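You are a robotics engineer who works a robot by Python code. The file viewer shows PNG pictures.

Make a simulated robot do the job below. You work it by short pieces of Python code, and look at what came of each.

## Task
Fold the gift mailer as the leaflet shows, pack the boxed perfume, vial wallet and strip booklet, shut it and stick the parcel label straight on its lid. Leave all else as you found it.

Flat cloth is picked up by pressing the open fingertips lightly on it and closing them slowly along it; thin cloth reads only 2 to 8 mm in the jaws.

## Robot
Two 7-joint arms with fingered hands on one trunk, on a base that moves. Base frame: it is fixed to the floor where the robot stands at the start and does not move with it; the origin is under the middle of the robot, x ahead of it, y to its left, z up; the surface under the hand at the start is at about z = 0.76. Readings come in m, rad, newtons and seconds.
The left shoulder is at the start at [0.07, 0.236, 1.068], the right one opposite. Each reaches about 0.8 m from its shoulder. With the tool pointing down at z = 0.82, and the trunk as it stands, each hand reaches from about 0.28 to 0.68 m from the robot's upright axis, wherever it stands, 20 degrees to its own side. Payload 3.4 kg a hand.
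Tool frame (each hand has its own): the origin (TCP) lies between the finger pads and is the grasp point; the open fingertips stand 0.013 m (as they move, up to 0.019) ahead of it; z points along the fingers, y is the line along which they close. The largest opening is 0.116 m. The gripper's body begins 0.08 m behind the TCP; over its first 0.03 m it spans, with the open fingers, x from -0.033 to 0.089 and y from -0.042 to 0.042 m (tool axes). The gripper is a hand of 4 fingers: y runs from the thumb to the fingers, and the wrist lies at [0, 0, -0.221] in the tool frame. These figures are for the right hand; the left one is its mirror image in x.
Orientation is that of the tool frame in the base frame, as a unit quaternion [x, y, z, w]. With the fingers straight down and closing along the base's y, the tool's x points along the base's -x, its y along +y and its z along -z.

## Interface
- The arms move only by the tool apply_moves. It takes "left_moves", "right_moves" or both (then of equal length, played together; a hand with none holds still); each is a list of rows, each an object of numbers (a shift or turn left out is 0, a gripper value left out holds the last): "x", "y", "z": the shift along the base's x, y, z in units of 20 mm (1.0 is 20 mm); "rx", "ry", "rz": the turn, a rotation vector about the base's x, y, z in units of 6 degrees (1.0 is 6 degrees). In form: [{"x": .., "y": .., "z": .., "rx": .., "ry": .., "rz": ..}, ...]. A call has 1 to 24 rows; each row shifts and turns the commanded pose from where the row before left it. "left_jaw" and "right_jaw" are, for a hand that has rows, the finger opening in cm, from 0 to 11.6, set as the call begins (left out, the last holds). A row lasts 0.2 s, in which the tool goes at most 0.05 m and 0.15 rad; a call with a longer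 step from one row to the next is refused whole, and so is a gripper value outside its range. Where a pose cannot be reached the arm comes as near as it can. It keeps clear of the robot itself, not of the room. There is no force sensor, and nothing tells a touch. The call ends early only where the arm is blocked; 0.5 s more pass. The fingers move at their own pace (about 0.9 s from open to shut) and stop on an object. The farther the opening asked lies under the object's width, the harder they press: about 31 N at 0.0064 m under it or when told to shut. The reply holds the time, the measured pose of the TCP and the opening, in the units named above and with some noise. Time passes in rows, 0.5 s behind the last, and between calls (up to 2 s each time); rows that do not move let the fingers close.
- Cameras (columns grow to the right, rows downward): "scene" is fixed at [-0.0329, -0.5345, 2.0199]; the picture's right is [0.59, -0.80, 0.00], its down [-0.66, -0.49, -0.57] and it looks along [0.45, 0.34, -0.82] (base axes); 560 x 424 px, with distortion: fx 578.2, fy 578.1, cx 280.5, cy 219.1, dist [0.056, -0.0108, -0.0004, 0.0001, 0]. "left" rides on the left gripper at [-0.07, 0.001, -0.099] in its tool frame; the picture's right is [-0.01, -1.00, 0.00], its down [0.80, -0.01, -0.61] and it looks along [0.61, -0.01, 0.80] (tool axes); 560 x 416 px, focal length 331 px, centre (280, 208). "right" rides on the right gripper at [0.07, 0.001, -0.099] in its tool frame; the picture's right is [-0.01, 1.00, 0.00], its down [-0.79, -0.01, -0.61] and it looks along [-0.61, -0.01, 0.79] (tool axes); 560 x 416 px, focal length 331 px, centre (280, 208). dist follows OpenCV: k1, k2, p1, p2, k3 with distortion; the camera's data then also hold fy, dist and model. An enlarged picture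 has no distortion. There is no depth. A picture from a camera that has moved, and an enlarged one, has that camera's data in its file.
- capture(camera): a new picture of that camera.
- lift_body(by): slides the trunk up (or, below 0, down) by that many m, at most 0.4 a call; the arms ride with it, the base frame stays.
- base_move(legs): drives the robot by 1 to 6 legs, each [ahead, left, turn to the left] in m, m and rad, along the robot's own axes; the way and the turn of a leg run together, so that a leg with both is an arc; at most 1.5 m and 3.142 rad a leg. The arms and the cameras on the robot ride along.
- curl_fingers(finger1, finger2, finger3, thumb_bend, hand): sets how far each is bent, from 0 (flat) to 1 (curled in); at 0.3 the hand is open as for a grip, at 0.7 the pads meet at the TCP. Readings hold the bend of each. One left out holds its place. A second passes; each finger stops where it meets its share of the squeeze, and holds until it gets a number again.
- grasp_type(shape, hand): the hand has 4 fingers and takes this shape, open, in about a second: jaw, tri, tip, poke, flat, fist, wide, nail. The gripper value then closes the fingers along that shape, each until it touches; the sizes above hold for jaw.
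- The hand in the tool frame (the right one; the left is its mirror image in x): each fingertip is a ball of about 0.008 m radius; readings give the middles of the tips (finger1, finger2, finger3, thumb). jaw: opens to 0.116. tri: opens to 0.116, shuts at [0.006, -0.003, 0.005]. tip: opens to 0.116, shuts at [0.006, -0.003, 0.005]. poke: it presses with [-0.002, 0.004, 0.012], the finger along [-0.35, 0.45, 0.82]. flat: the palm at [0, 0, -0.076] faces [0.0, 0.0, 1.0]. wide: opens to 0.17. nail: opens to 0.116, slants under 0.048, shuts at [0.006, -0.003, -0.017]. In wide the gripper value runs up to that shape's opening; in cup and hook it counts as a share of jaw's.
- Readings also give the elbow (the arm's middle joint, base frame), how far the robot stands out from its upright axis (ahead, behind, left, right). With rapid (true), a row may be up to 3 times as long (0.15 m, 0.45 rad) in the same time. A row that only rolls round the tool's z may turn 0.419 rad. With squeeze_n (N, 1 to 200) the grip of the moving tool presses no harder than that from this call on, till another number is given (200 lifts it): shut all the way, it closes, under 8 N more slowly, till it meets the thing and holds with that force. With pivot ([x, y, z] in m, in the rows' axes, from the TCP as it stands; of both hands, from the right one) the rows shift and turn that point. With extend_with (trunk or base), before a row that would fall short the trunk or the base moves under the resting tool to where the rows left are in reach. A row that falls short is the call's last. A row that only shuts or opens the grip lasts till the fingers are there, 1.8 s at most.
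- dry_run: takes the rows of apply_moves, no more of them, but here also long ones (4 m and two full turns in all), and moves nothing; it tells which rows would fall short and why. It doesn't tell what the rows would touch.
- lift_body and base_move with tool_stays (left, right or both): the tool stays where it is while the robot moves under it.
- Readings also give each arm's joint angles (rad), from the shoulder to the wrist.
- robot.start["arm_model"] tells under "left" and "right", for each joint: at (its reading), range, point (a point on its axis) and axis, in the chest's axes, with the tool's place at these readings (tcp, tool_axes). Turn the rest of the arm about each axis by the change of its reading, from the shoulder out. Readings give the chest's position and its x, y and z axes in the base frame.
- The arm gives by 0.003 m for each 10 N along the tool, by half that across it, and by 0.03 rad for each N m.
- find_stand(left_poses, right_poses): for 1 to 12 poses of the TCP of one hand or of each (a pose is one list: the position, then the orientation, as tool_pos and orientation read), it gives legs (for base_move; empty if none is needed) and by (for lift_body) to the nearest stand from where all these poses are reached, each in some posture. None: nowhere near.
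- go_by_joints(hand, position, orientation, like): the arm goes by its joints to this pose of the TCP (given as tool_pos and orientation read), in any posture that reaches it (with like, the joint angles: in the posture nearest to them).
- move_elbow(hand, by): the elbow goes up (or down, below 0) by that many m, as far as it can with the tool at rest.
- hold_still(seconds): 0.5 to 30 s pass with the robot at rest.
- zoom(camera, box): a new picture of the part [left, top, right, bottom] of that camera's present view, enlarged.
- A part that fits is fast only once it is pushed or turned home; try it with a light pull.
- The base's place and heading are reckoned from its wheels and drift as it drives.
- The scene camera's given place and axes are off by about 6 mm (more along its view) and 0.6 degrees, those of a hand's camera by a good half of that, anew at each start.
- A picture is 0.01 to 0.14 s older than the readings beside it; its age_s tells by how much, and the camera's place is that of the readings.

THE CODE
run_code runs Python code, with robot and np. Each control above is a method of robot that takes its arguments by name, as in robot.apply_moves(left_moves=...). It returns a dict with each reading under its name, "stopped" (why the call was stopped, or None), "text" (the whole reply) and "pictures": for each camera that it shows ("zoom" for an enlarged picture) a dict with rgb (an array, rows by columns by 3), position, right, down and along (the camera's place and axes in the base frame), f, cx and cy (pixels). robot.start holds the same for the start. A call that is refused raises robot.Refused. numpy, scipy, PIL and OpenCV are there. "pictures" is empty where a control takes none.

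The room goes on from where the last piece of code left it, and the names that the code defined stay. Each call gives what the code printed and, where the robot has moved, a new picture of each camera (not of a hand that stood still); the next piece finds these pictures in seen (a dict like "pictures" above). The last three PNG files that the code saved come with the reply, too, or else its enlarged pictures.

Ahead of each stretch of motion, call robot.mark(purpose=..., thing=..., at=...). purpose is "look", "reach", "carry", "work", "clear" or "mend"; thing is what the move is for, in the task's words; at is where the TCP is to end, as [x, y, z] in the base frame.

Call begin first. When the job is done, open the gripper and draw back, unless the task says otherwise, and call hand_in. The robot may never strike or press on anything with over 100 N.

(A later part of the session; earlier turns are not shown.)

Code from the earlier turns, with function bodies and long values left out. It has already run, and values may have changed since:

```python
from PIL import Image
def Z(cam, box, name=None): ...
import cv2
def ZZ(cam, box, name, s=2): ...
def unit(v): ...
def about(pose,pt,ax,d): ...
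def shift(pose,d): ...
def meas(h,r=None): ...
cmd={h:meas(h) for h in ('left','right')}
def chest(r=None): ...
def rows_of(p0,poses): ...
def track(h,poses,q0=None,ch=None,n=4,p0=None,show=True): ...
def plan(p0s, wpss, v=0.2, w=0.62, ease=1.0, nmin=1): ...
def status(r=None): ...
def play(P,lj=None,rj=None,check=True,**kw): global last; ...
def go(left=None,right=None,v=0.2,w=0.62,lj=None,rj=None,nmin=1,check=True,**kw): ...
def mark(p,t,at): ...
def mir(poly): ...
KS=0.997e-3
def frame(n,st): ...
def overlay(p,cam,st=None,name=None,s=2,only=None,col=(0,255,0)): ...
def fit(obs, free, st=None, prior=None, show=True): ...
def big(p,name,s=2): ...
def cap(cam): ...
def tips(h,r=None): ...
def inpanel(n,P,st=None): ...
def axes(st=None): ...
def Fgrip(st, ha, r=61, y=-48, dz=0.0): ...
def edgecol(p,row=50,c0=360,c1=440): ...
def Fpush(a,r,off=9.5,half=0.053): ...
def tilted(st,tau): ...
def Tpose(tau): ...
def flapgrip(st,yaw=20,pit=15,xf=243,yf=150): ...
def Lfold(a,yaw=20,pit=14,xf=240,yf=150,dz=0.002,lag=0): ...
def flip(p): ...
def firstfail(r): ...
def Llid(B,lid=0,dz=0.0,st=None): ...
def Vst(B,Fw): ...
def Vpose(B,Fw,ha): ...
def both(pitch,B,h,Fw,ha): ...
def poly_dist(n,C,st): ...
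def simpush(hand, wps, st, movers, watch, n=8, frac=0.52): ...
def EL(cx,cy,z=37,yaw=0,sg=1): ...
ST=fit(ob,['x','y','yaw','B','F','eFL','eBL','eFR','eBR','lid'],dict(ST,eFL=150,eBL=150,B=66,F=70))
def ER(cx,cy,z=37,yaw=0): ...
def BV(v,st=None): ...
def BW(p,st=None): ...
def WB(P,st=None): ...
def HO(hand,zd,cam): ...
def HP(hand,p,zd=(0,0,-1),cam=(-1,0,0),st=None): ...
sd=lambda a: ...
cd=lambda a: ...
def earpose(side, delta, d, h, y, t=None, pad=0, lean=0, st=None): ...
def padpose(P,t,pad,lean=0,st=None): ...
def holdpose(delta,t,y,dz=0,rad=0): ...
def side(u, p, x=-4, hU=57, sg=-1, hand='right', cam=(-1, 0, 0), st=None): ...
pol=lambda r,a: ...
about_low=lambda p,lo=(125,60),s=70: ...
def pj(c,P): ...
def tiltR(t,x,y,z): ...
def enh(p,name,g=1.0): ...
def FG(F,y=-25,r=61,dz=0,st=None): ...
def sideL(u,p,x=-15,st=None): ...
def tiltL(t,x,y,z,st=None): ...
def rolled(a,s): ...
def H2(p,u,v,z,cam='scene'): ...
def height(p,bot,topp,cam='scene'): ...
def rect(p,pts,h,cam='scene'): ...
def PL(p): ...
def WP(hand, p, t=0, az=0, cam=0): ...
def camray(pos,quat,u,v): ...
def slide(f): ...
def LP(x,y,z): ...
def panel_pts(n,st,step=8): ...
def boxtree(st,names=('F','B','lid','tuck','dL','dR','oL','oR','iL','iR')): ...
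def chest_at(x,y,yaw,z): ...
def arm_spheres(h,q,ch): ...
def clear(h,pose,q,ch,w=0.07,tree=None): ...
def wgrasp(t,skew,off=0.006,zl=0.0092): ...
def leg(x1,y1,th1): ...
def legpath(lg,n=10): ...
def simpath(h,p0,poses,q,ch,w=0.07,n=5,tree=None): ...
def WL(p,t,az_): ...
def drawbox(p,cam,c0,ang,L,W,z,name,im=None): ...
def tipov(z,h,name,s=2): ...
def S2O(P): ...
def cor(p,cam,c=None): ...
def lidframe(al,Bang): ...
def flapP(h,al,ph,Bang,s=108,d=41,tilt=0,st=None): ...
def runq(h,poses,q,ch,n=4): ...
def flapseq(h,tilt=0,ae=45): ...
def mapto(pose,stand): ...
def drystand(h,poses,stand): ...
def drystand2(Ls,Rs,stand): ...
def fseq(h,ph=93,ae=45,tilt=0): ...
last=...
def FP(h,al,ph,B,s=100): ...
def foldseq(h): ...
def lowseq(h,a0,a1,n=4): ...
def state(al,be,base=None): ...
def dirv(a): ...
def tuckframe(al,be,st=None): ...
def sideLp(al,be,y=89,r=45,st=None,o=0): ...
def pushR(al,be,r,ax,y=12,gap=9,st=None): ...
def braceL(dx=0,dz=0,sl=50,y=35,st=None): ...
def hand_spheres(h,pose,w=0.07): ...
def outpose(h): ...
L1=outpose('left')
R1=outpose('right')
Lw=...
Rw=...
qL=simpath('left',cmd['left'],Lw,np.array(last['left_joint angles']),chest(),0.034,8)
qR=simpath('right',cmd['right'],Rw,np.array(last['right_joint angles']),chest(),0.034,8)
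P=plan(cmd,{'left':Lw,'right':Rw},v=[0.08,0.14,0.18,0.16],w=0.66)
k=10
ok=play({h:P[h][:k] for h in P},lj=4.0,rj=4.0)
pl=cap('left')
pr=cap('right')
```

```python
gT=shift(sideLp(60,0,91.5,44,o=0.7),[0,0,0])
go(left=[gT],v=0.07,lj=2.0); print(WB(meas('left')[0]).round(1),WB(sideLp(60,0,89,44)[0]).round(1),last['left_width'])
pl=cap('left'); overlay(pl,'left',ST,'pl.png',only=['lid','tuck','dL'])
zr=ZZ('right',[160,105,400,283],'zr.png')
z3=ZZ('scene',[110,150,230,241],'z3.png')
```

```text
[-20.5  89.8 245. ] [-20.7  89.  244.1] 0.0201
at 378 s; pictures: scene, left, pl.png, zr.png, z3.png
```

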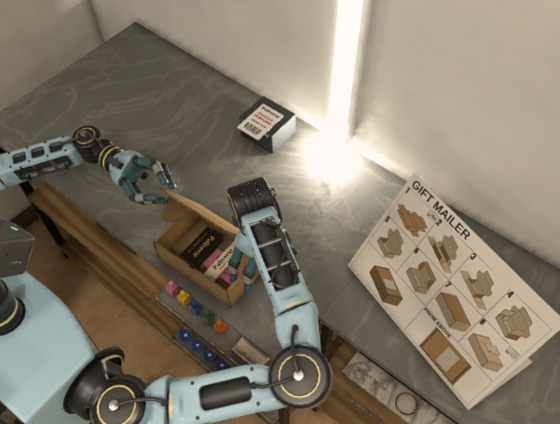

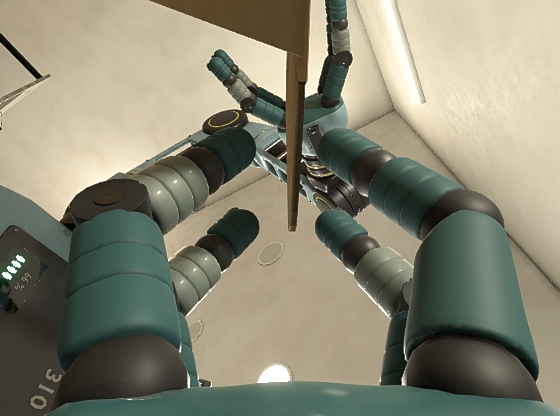

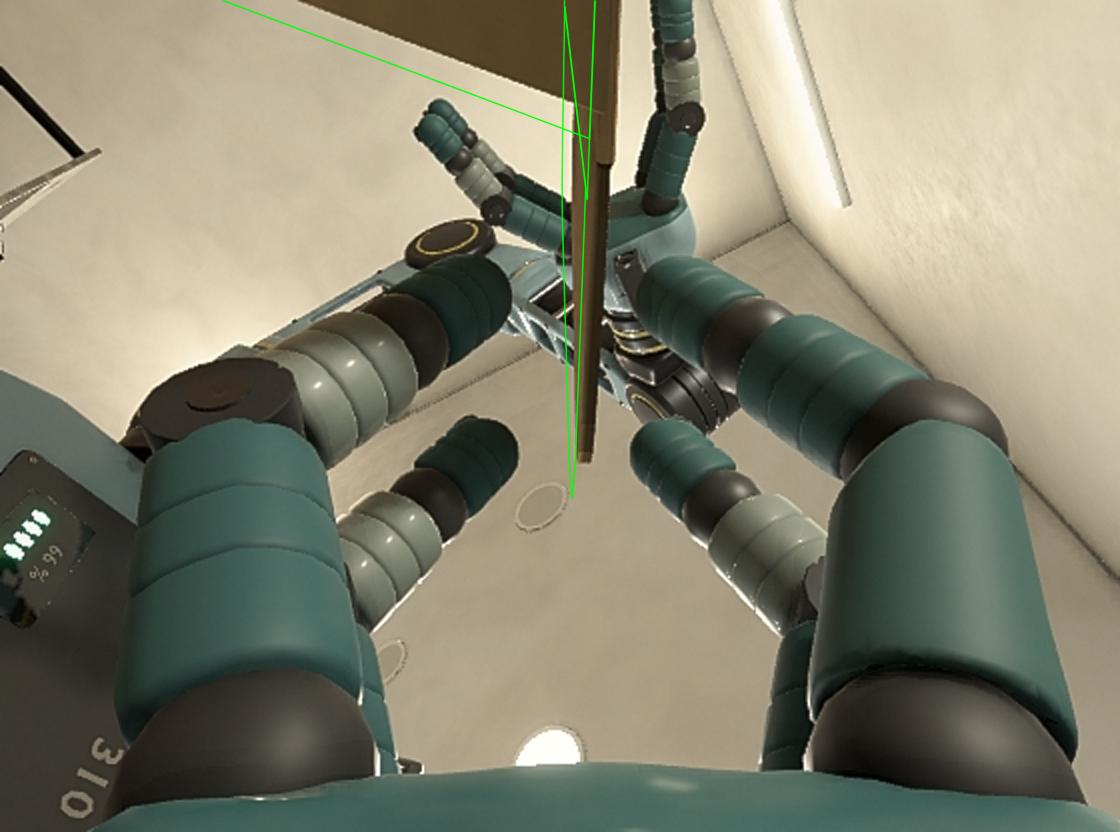

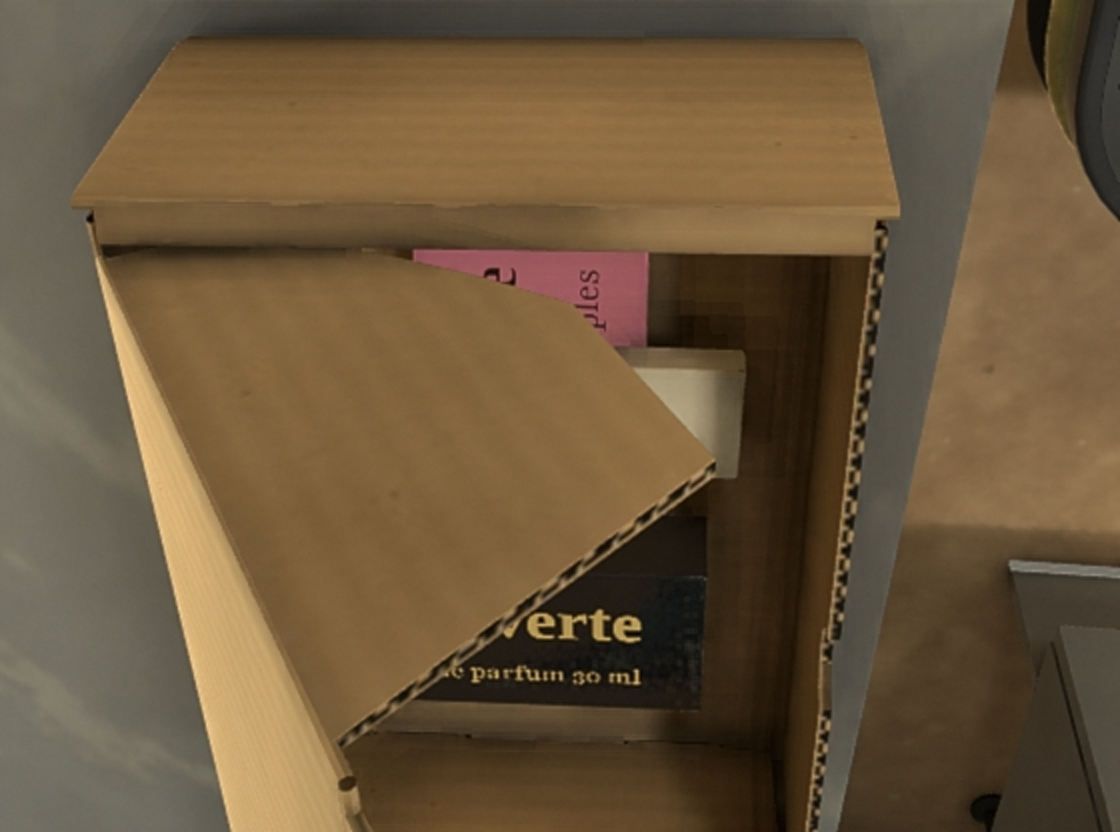

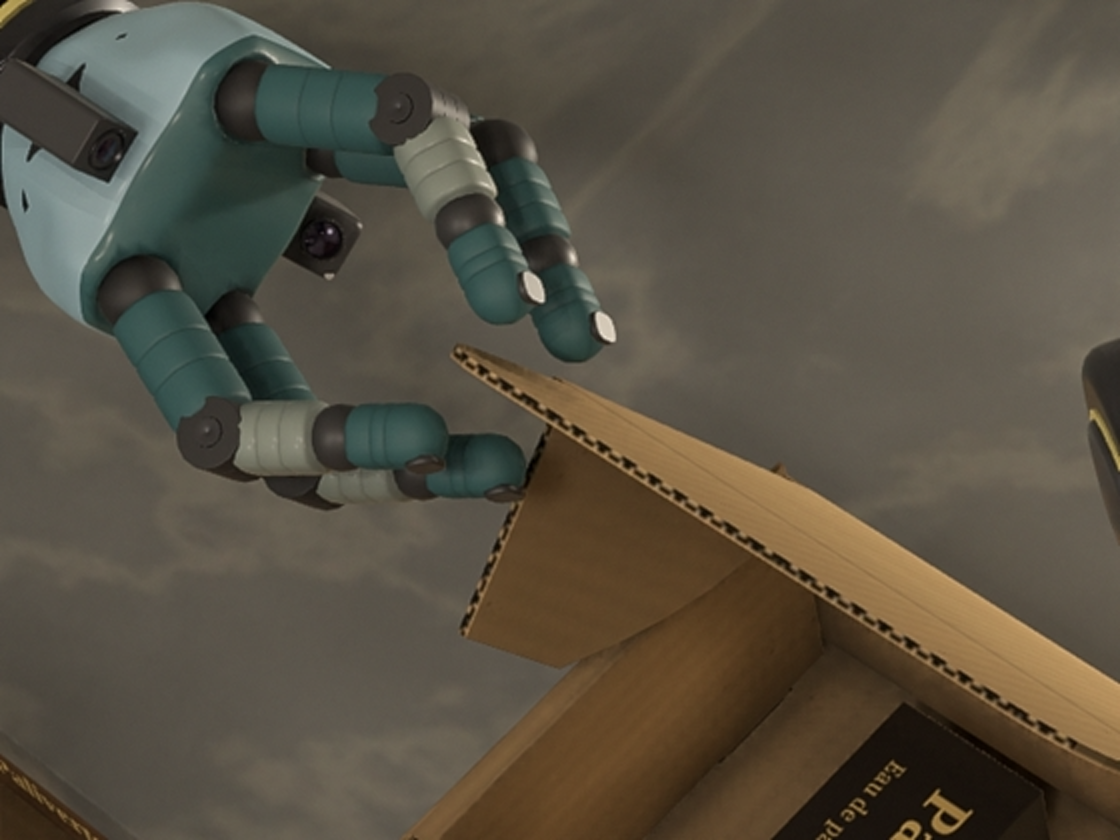

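```python
im=overlay(z3,'scene',ST,None,only=['lid','tuck','dL','oL']); c=cor(z3,'scene')
for T in tips('left'):
    r=0.008*z3['f']*2/((np.array(T)-c['position'])@c['along']); cv2.circle(im,tuple(np.round(pj(c,T)*8).astype(int)),int(r*8),(255,0,0),1,cv2.LINE_AA,3)
Image.fromarray(im).save('o1.png')
pl2=cap('left'); overlay(pl2,'left',ST,'pl.png',only=['lid','tuck','dL'])
print(pl['position'],pl2['position'],pl['age_s'],meas('left')[0])
overlay(zr,'right',ST,'zr.png',only=['base','F','B','lid','tuck','dL','dR','oR']);
```

```text
[0.4554 0.2312 0.9434] [0.4554 0.2312 0.9434] 0.049 [0.4219 0.1333 1.0055]
at 378 s; pictures: o1.png, pl.png, zr.png
```

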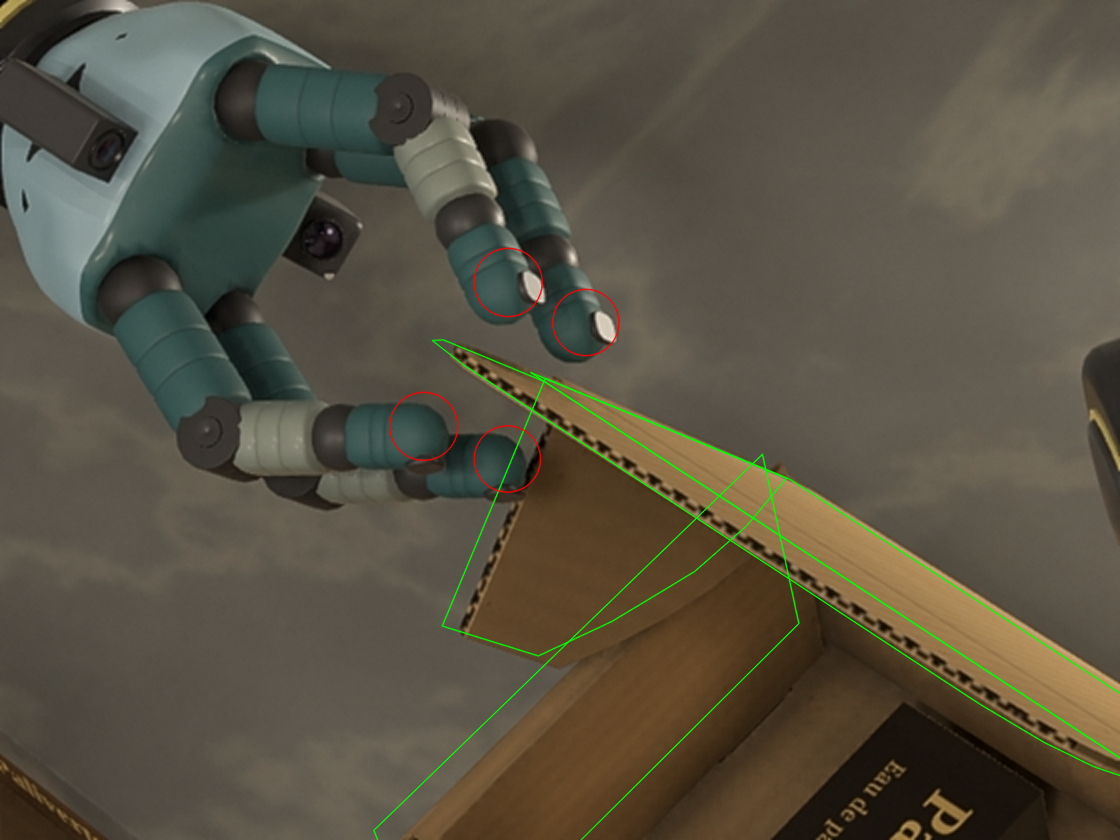

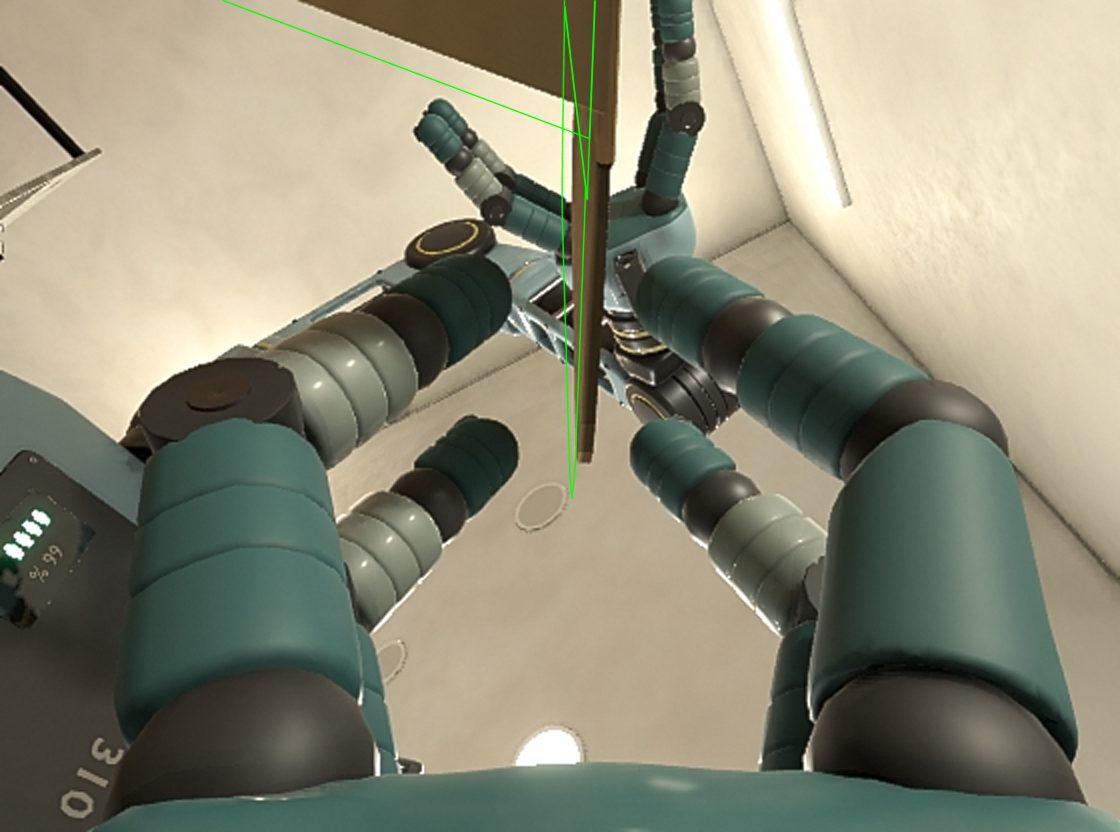

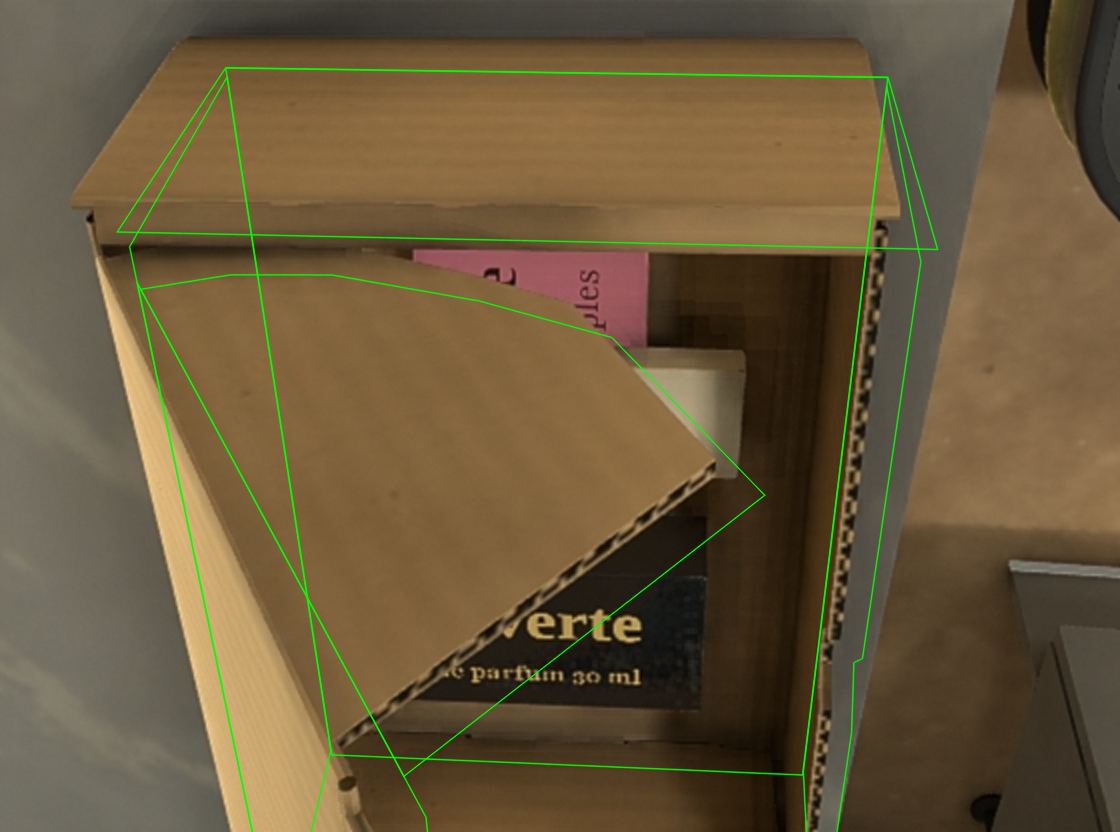

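```python
oRc=[(zr,'right',2,[(185,40,'oR',75,-115.5),(860,42,'oR',-75,-115.5),(72,204,'oR',76,-195.5),(899,214,'oR',-76,-195.5),(716,463,'dR',269,-174.9),(342,742,'dR',293.5,-105.4),(570,305,'dR',218.5,-174.9),(880,240,'F',-153.4,-113.3,-153.4,-12),(837,630,'F',-153.4,-113.3,-153.4,-12),(818,800,'F',-153.4,113.3,-153.4,12),(400,733,'iL',69,278.2,-69,278.2),(750,746,'iL',69,278.2,-69,278.2)])]
SR=fit(oRc,['x','y','z','yaw','F','lid','dR'],prior={'z':0.0015,'dR':2})
oS=[(z3,'scene',2,[(465,634,'dL',269,174.9),(560,667,'dL',218.5,174.9),(540,445,'dL',293.5,105.4,269,174.9),(600,441,'tuck',373.4,79,373.4,-79),(1000,697,'tuck',373.4,79,373.4,-79),(781,468,'oL',76,195.5),(1000,622,'lid',154.1,105.4,154.1,-105.4)]),]
S1=fit(oS,['x','y','lid'],dict(SR,z=0.7605))
oLc=[(pl,'left',2,[(605,163,'lid',301,105.4),(585,461,'tuck',366,94),(300,0,'dL',293.5,105.4,269,174.9),(570,101,'dL',293.5,105.4,269,174.9),(590,380,'tuck',301,100.8,351,100.8)])]
SL=fit(oLc,['x','y','z'],dict(SR,z=0.7595),prior={'z':0.0015})
for S in (SR,S1,SL): print('alpha',180-S['B']-S['lid'],'tip mid in tuck coords',[np.round(np.linalg.inv(frame('tuck',S)[0])@(np.mean(np.array(tips('left'))[i],0)-frame('tuck',S)[1])/KS,1) for i in ([0,3],[1,2])])
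```

```text
{'x': (0.4493, 0.001), 'y': (0.0368, 0.0009), 'z': (0.7598, 0.0013), 'yaw': (1.2, 0.4), 'F': (91.1, 0.8), 'lid': (29.5, 0.6), 'dR': (87.9, 1.1)}
res mm [1.1 0.6 0.7 1.1 0.5 1.1 0.2 0.2 0.1 0.2 2.8 2.4]
{'x': (0.4439, 0.001), 'y': (0.0364, 0.0009), 'lid': (29.1, 0.3)}
res mm [0.9 0.8 1.  0.2 0.3 0.9 1.6]
{'x': (0.4466, 0.0007), 'y': (0.0344, 0.0025), 'z': (0.7603, 0.0011)}
res mm [0.8 0.2 0.8 0.5 0. ]
alpha 60.16616701685186 tip mid in tuck coords [array([329.8,  91.2,   3.8]), array([368.2,  92.4,   3.4])]
alpha 60.62145368512121 tip mid in tuck coords [array([326.4,  91.5,   0.8]), array([364.9,  92.7,   0.7])]
alpha 60.16616701685186 tip mid in tuck coords [array([327.9,  93.6,   1.6]), array([366.3,  94.8,   1.2])]
at 378 s; pictures: none, as the robot has not moved
```

```python
SL.update(yaw=1.0,y=0.0350)
gT0=sideLp(60.2,0,89,44,st=SL); gT=shift(gT0,[0,0.0012,-0.0005])
go(left=[gT],v=0.05); print(((meas('left')[0]-gT0[0])*1000).round(1),last['left_width'])
play({'left':[gT]*4},lj=0,squeeze_n=30); status(); print(last['left_fingertips'])
pl=cap('left'); overlay(pl,'left',SL,'pl.png',only=['lid','tuck','dL'])
zr=Z('right',[160,105,400,283]); overlay(zr,'right',SR,'zr.png',only=['base','F','B','lid','tuck','dL','dR','oR']);
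```

```text
[-1.  -0.2  0.2] 0.0189
left [0.4243 0.1221 1.0051] err mm [-0.6 -2.7  0.9] deg [-0.2 -0.1 -0.1] w 0.0 q [ 0.69  0.98 -0.78  1.83 -0.5   0.93 -0.39] elb [0.16 0.5  0.98]
right [ 0.4217 -0.1417  0.9941] err mm [-3.1 -0.2 -1.4] deg [ 0.4  0.4 -0.4] w 0.1151 q [ 1.79  0.89 -1.47  1.88  1.73 -1.74 -2.12] elb [ 0.23 -0.38  1.15]
stopped None t 380.6 chest [-0.031, 0.047, 1.1] base [-0.0302, 0.0458, 0.007]
[[-0.0193, 0.0056, 0.0045], [0.0185, 0.0062, 0.0047], [0.0194, -0.0048, 0.0053], [-0.018, -0.0055, 0.0041]]
at 381 s; pictures: scene, left, pl.png, zr.png
```

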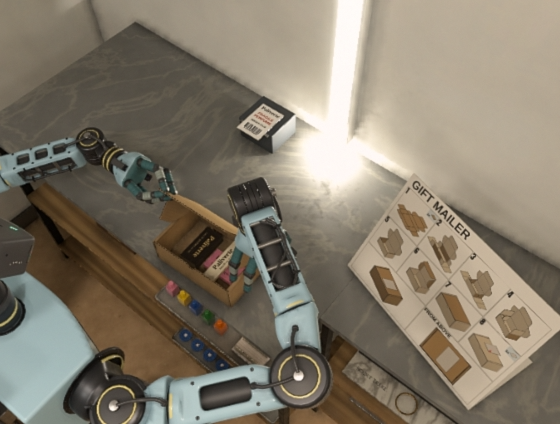

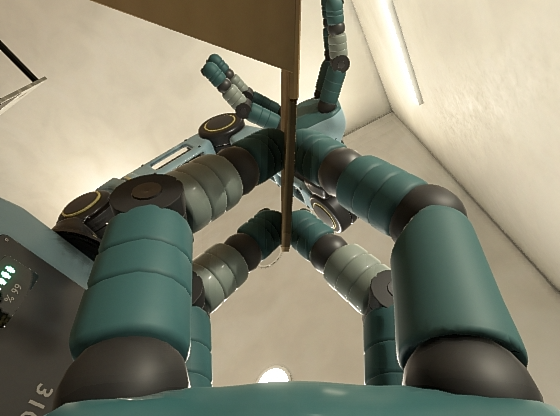

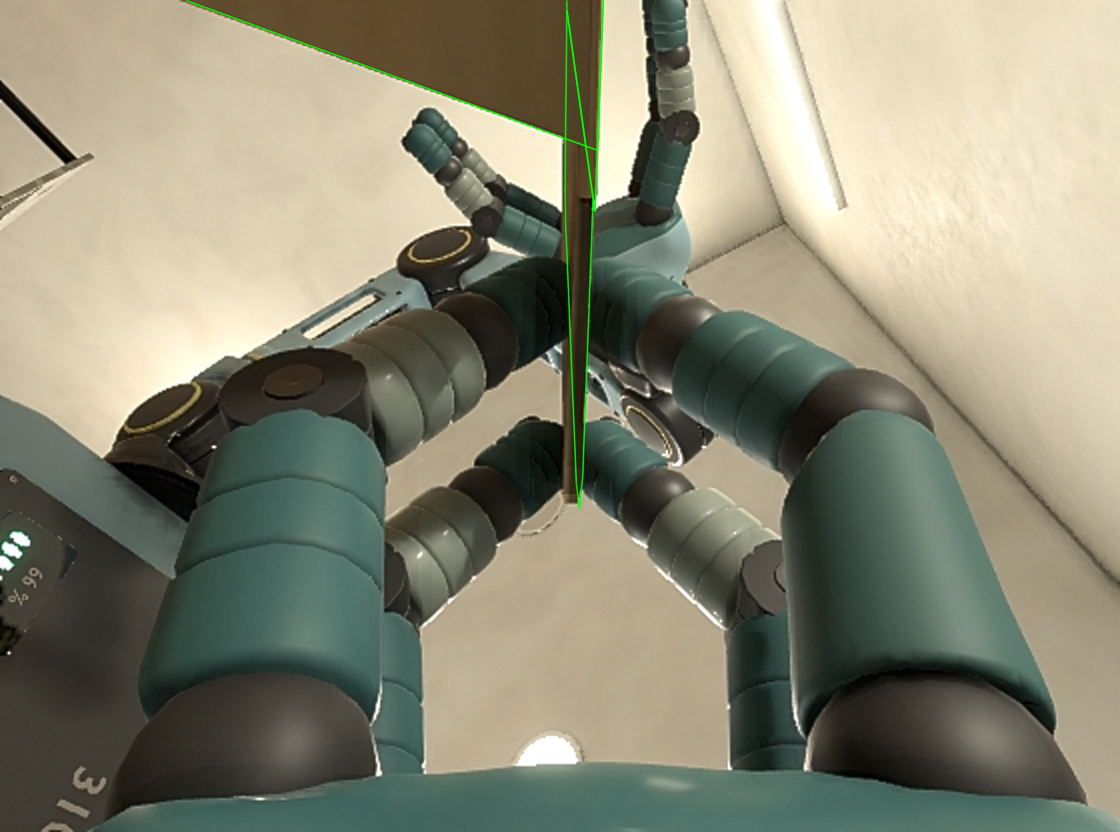

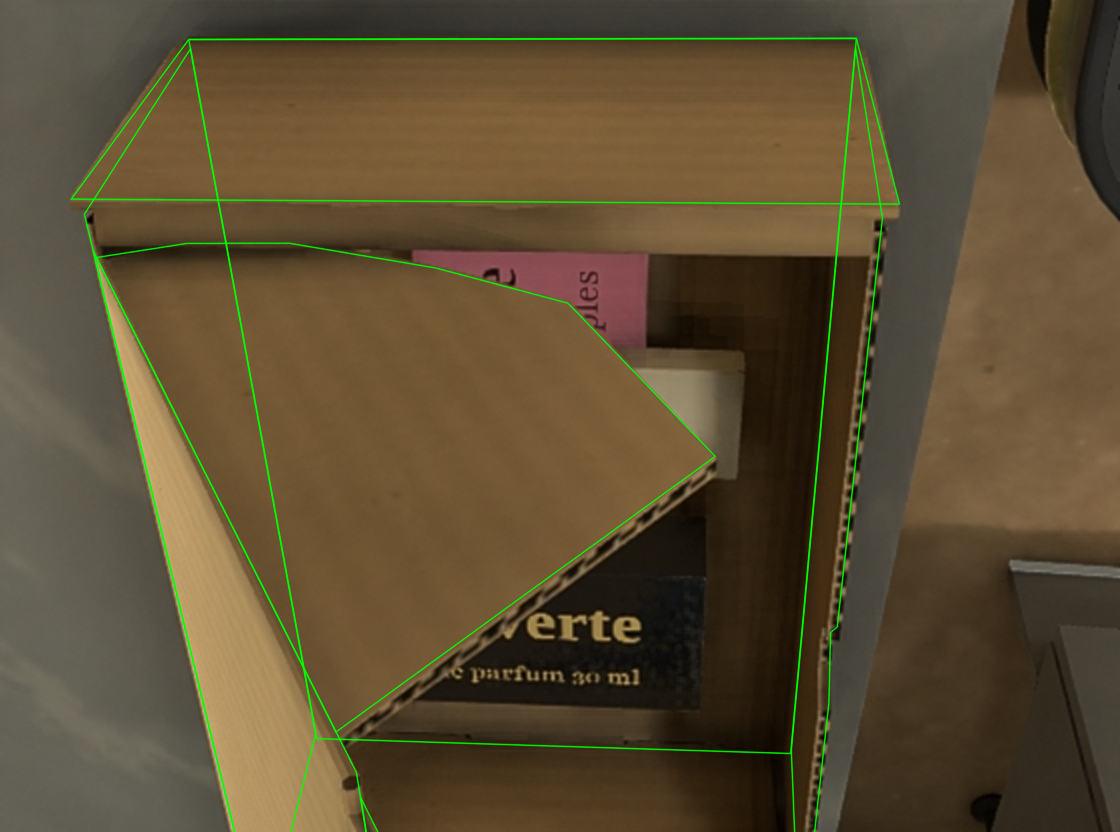

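```python
offL=gT[0]-gT0[0]
def SLp(al,be,y=89,o=0): return shift(sideLp(al,be,y,44,st=SL,o=o),offL)
Lw=[SLp(60.2+(42-60.2)*min(1,f*1.25),58*f) for f in np.linspace(0,1,9)[1:]]
mark('work','tuck of the gift mailer',Lw[-1][0])
go(left=Lw,v=0.07,w=0.5,lj=0); status(); print(last['left_fingertips'])
S=state(42,58,SL); pl=cap('left'); overlay(pl,'left',S,'pl.png',only=['lid','tuck','dL'])
zr=Z('right',[160,105,440,313]); overlay(zr,'right',state(42,58,SR),'zr.png',only=['base','F','B','lid','tuck','dL','dR','oR']);
```

```text
left [0.366  0.1216 0.9263] err mm [-2.4 -2.2  1.5] deg [ 0.1  0.6 -0. ] w 0.0 q [ 0.22  0.92 -0.5   1.94 -0.7   0.97 -1.78] elb [0.1  0.49 0.93]
right [ 0.4219 -0.1414  0.9941] err mm [-2.9  0.1 -1.4] deg [ 0.4  0.4 -0.4] w 0.1151 q [ 1.8   0.89 -1.47  1.88  1.73 -1.74 -2.13] elb [ 0.23 -0.38  1.15]
stopped None t 384.0 chest [-0.0315, 0.0483, 1.0992] base [-0.0302, 0.0458, 0.007]
[[-0.0184, 0.0073, 0.0037], [0.0197, 0.0059, 0.0035], [0.0194, -0.0048, 0.0053], [-0.0184, -0.0049, 0.0037]]
at 384 s; pictures: scene, left, pl.png, zr.png
```

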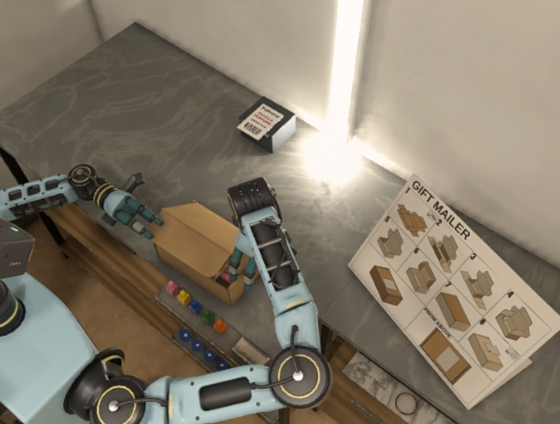

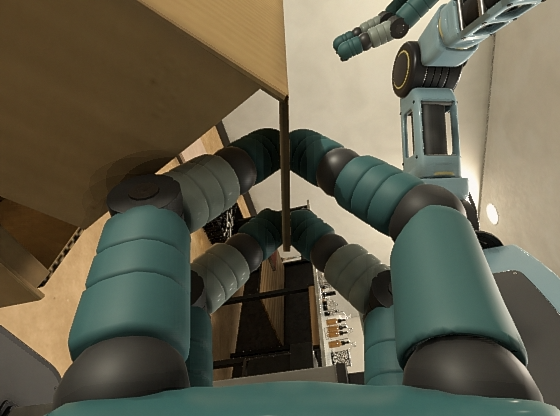

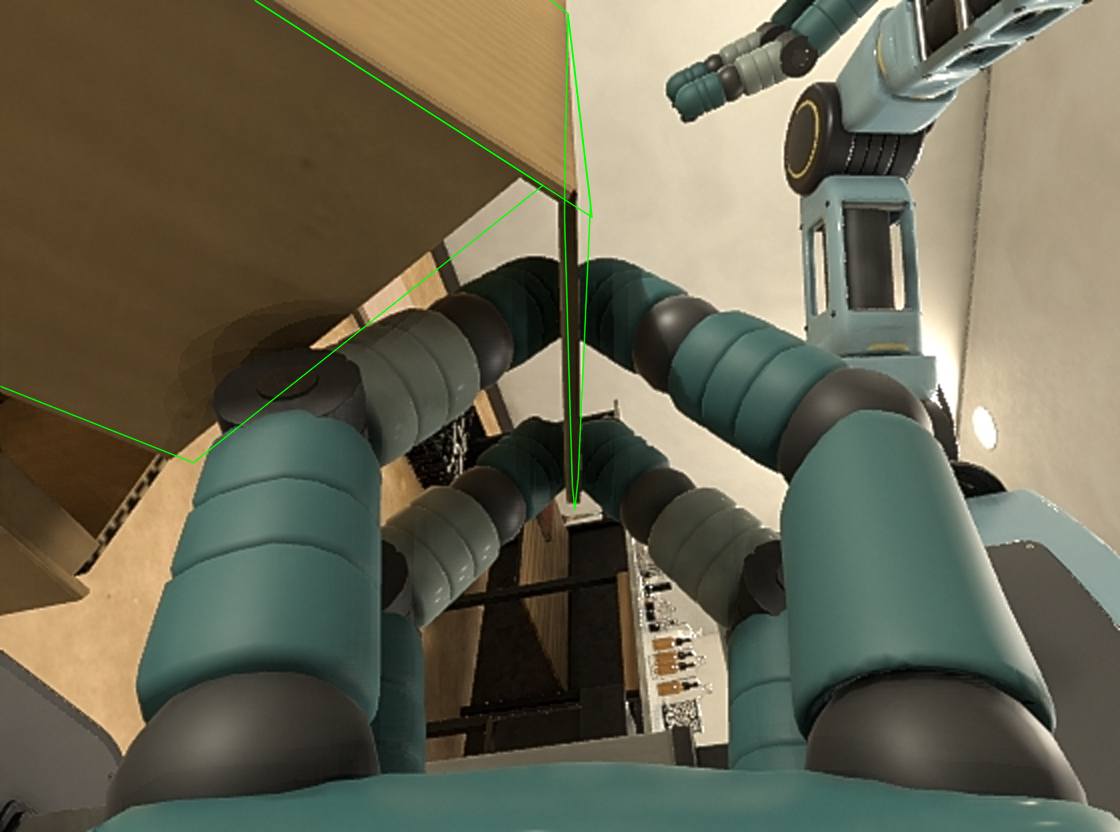

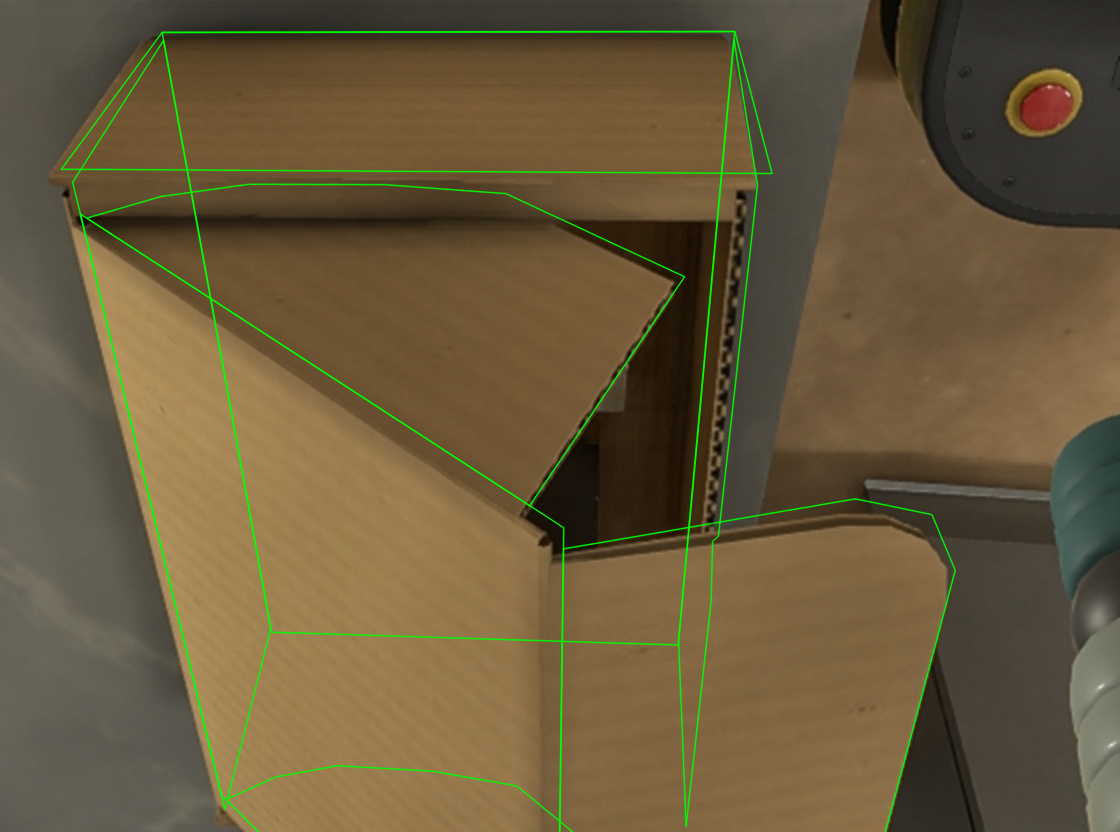

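```python
oRc=[(zr,'right',2,[(152,37,'oR',75,-115.5),(730,38,'oR',-75,-115.5),(50,180,'oR',76,-195.5),(757,185,'oR',-76,-195.5),(676,284,'dR',269,-174.9),(525,516,'dR',293.5,-105.4),(741,200,'F',-153.4,-113.3,-153.4,-12),(710,520,'F',-153.4,-113.3,-153.4,-12),(544,541,'lid',301,-105.4),(600,553,'tuck',301,-100.8,351,-100.8),(850,521,'tuck',301,-100.8,351,-100.8),(946,590,'tuck',373.4,-79,373.4,79),(890,810,'tuck',373.4,-79,373.4,79),(548,700,'lid',301,-105.4,301,105.4),(100,330,'lid',154.1,-105.4,154.1,105.4),(212,770,'lid',154.1,-105.4,154.1,105.4)])]
SR=fit(oRc,['x','y','z','yaw','F','lid','tuck'],state(42,56,SR),prior={'z':0.001})
print('alpha',180-SR['B']-SR['lid'])
overlay(zr,'right',SR,'zr.png',only=['base','F','B','lid','tuck','dL','dR','oR']);
print([np.round(np.linalg.inv(frame('tuck',SR)[0])@(np.mean(np.array(tips('left'))[i],0)-frame('tuck',SR)[1])/KS,1) for i in ([0,3],[1,2])])
```

```text
{'x': (0.4512, 0.0007), 'y': (0.0389, 0.0008), 'z': (0.7601, 0.0009), 'yaw': (1.3, 0.3), 'F': (91.7, 0.8), 'lid': (47.5, 0.4), 'tuck': (55.8, 1.4)}
res mm [1.2 1.1 0.8 1.  0.8 1.7 0.1 0.1 0.7 0.1 0.7 0.4 0.2 0.  0.1 0.6]
alpha 42.21217551387518
[array([333. ,  81.1,  -0.2]), array([371.1,  80.7,   0.3])]
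at 384 s; pictures: zr.png
```

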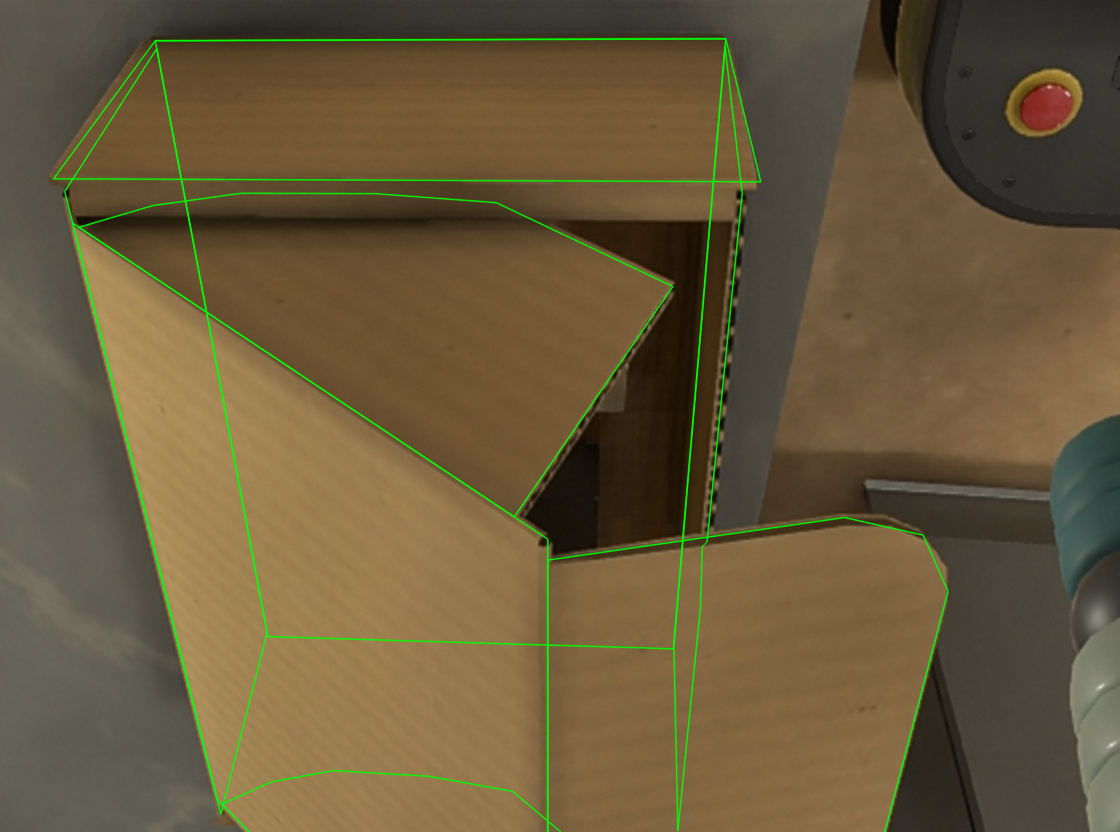

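```python
SRp=dict(SR); SRp['x']-=0.001
al0,be0=42.2,55.8
h1=pushR(al0,be0,50,95,gap=34,st=SRp); h0=pushR(al0,be0,49,95,gap=13,st=SRp)
compR=np.array([0.002,0,0.001])
Rw=[shift(HP('right',[-24,-60,232],-dirv(95),(0,-1,0),SR),compR),shift(h1,compR),shift(h0,compR)]
BOX=boxtree(SR,('F','B','lid','tuck','dL','dR','oL','oR','iL','iR'))
simpath('right',cmd['right'],Rw,np.array(last['right_joint angles']),chest(),0.116)
mark('reach','tuck of the gift mailer',h0[0])
go(right=Rw,v=[0.18,0.14,0.06]); status()
def tuckcoords(h,S): R,t=frame('tuck',S); return np.round((np.array(tips(h))-t)@R/KS-np.array([301,0,0]),1)
print(tuckcoords('right',SR))
pr=cap('right'); overlay(pr,'right',SR,'pr.png',only=['base','F','B','lid','tuck'])
pl=cap('left'); big(pl,'pl.png');
```

```text
[ 0.431 -0.022  0.993] err 0.000 [ 1.8   0.5  -1.49  1.69  1.71 -1.7  -1.95] {'leaf': 0.263, 'box': 0.048, 'wall': 0.475, 'table': 0.215} [ 0.28 -0.29  1.16]
[0.427 0.05  0.971] err 0.000 [ 1.77  0.28 -1.52  1.57  1.68 -1.65 -1.86] {'leaf': 0.324, 'box': 0.027, 'wall': 0.476, 'table': 0.193} [ 0.3  -0.23  1.15]
[0.433 0.05  0.95 ] err 0.000 [ 1.74  0.27 -1.55  1.56  1.65 -1.61 -1.87] {'leaf': 0.35, 'box': 0.006, 'wall': 0.473, 'table': 0.172} [ 0.3  -0.23  1.15]
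left [0.3661 0.1221 0.9262] err mm [-2.3 -1.7  1.4] deg [0.1 0.5 0.1] w 0.0 q [ 0.22  0.92 -0.5   1.94 -0.7   0.97 -1.78] elb [0.1  0.49 0.93]
right [0.4305 0.0514 0.9494] err mm [-2.1  1.  -1. ] deg [ 0.1  0.5 -0.3] w 0.1151 q [ 1.74  0.28 -1.55  1.58  1.66 -1.61 -1.86] elb [ 0.3  -0.23  1.14]
stopped None t 386.3 chest [-0.0303, 0.0489, 1.0993] base [-0.0302, 0.0458, 0.007]
[[ 49.9  -5.6 -14.3]
 [ 48.8  32.6 -15.1]
 [-81.9  31.2   5.2]
 [-80.6  -6.7   6.9]]
at 386 s; pictures: scene, right, pr.png, pl.png
```

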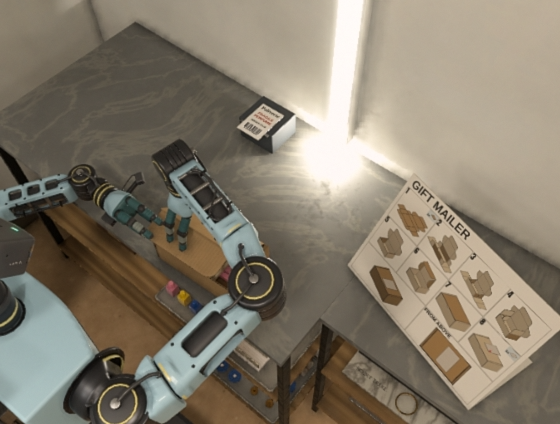

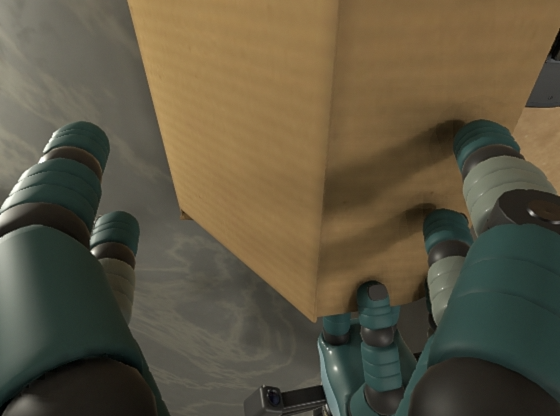

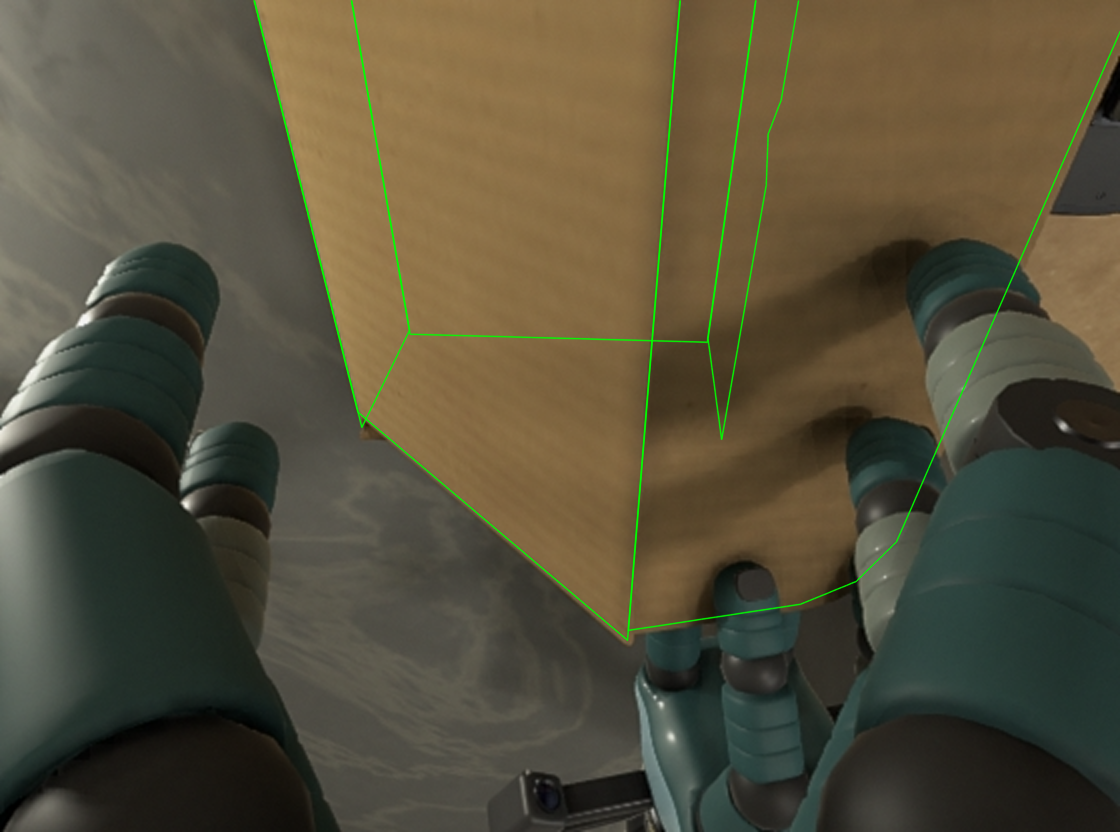

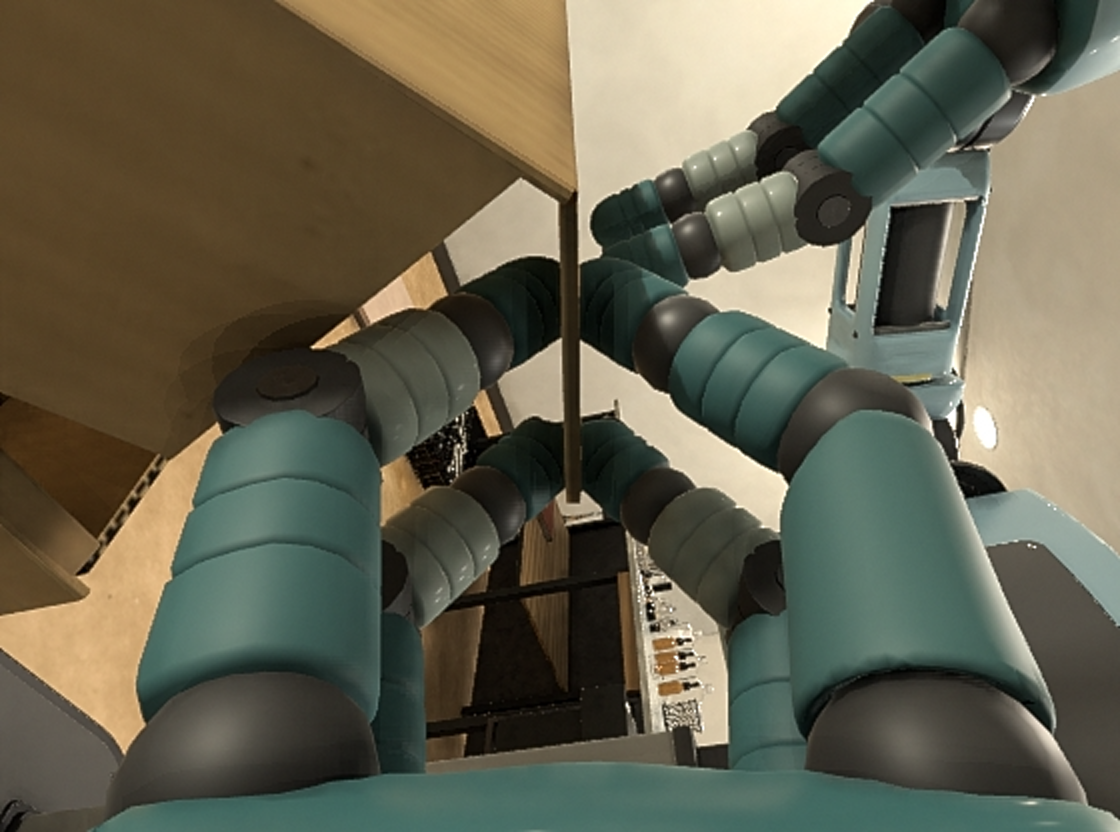

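```python
h0=shift(pushR(al0,be0,49,95,gap=7.6,st=SRp),compR)
mark('work','tuck of the gift mailer',h0[0])
go(right=[h0],v=0.03); print(tuckcoords('right',SR)[:2])
play({'left':[cmd['left']]*3},lj=1.2,squeeze_n=200); status(); print(last['left_fingertips'])
pr=cap('right'); overlay(pr,'right',SR,'pr.png',only=['base','F','B','lid','tuck'])
pl=cap('left'); big(pl,'pl.png');
```

```text
[[48.6 -6.  -8.2]
 [48.5 31.4 -8.6]]
left [0.3685 0.1228 0.9262] err mm [ 0.1 -1.   1.4] deg [ 0.   0.2 -0. ] w 0.0106 q [ 0.21  0.92 -0.49  1.94 -0.7   0.97 -1.79] elb [0.1  0.49 0.93]
right [0.4321 0.0507 0.9459] err mm [-1.8  0.3  0.7] deg [ 0.   0.7 -0.3] w 0.1158 q [ 1.73  0.28 -1.55  1.57  1.65 -1.61 -1.86] elb [ 0.3  -0.23  1.14]
stopped None t 389.0 chest [-0.0314, 0.0477, 1.0988] base [-0.0302, 0.0458, 0.007]
[[-0.0192, 0.0134, 0.006], [0.0192, 0.0155, 0.0042], [0.0184, -0.0135, 0.0039], [-0.0189, -0.0142, 0.006]]
at 389 s; pictures: scene, right, left, pr.png, pl.png
```

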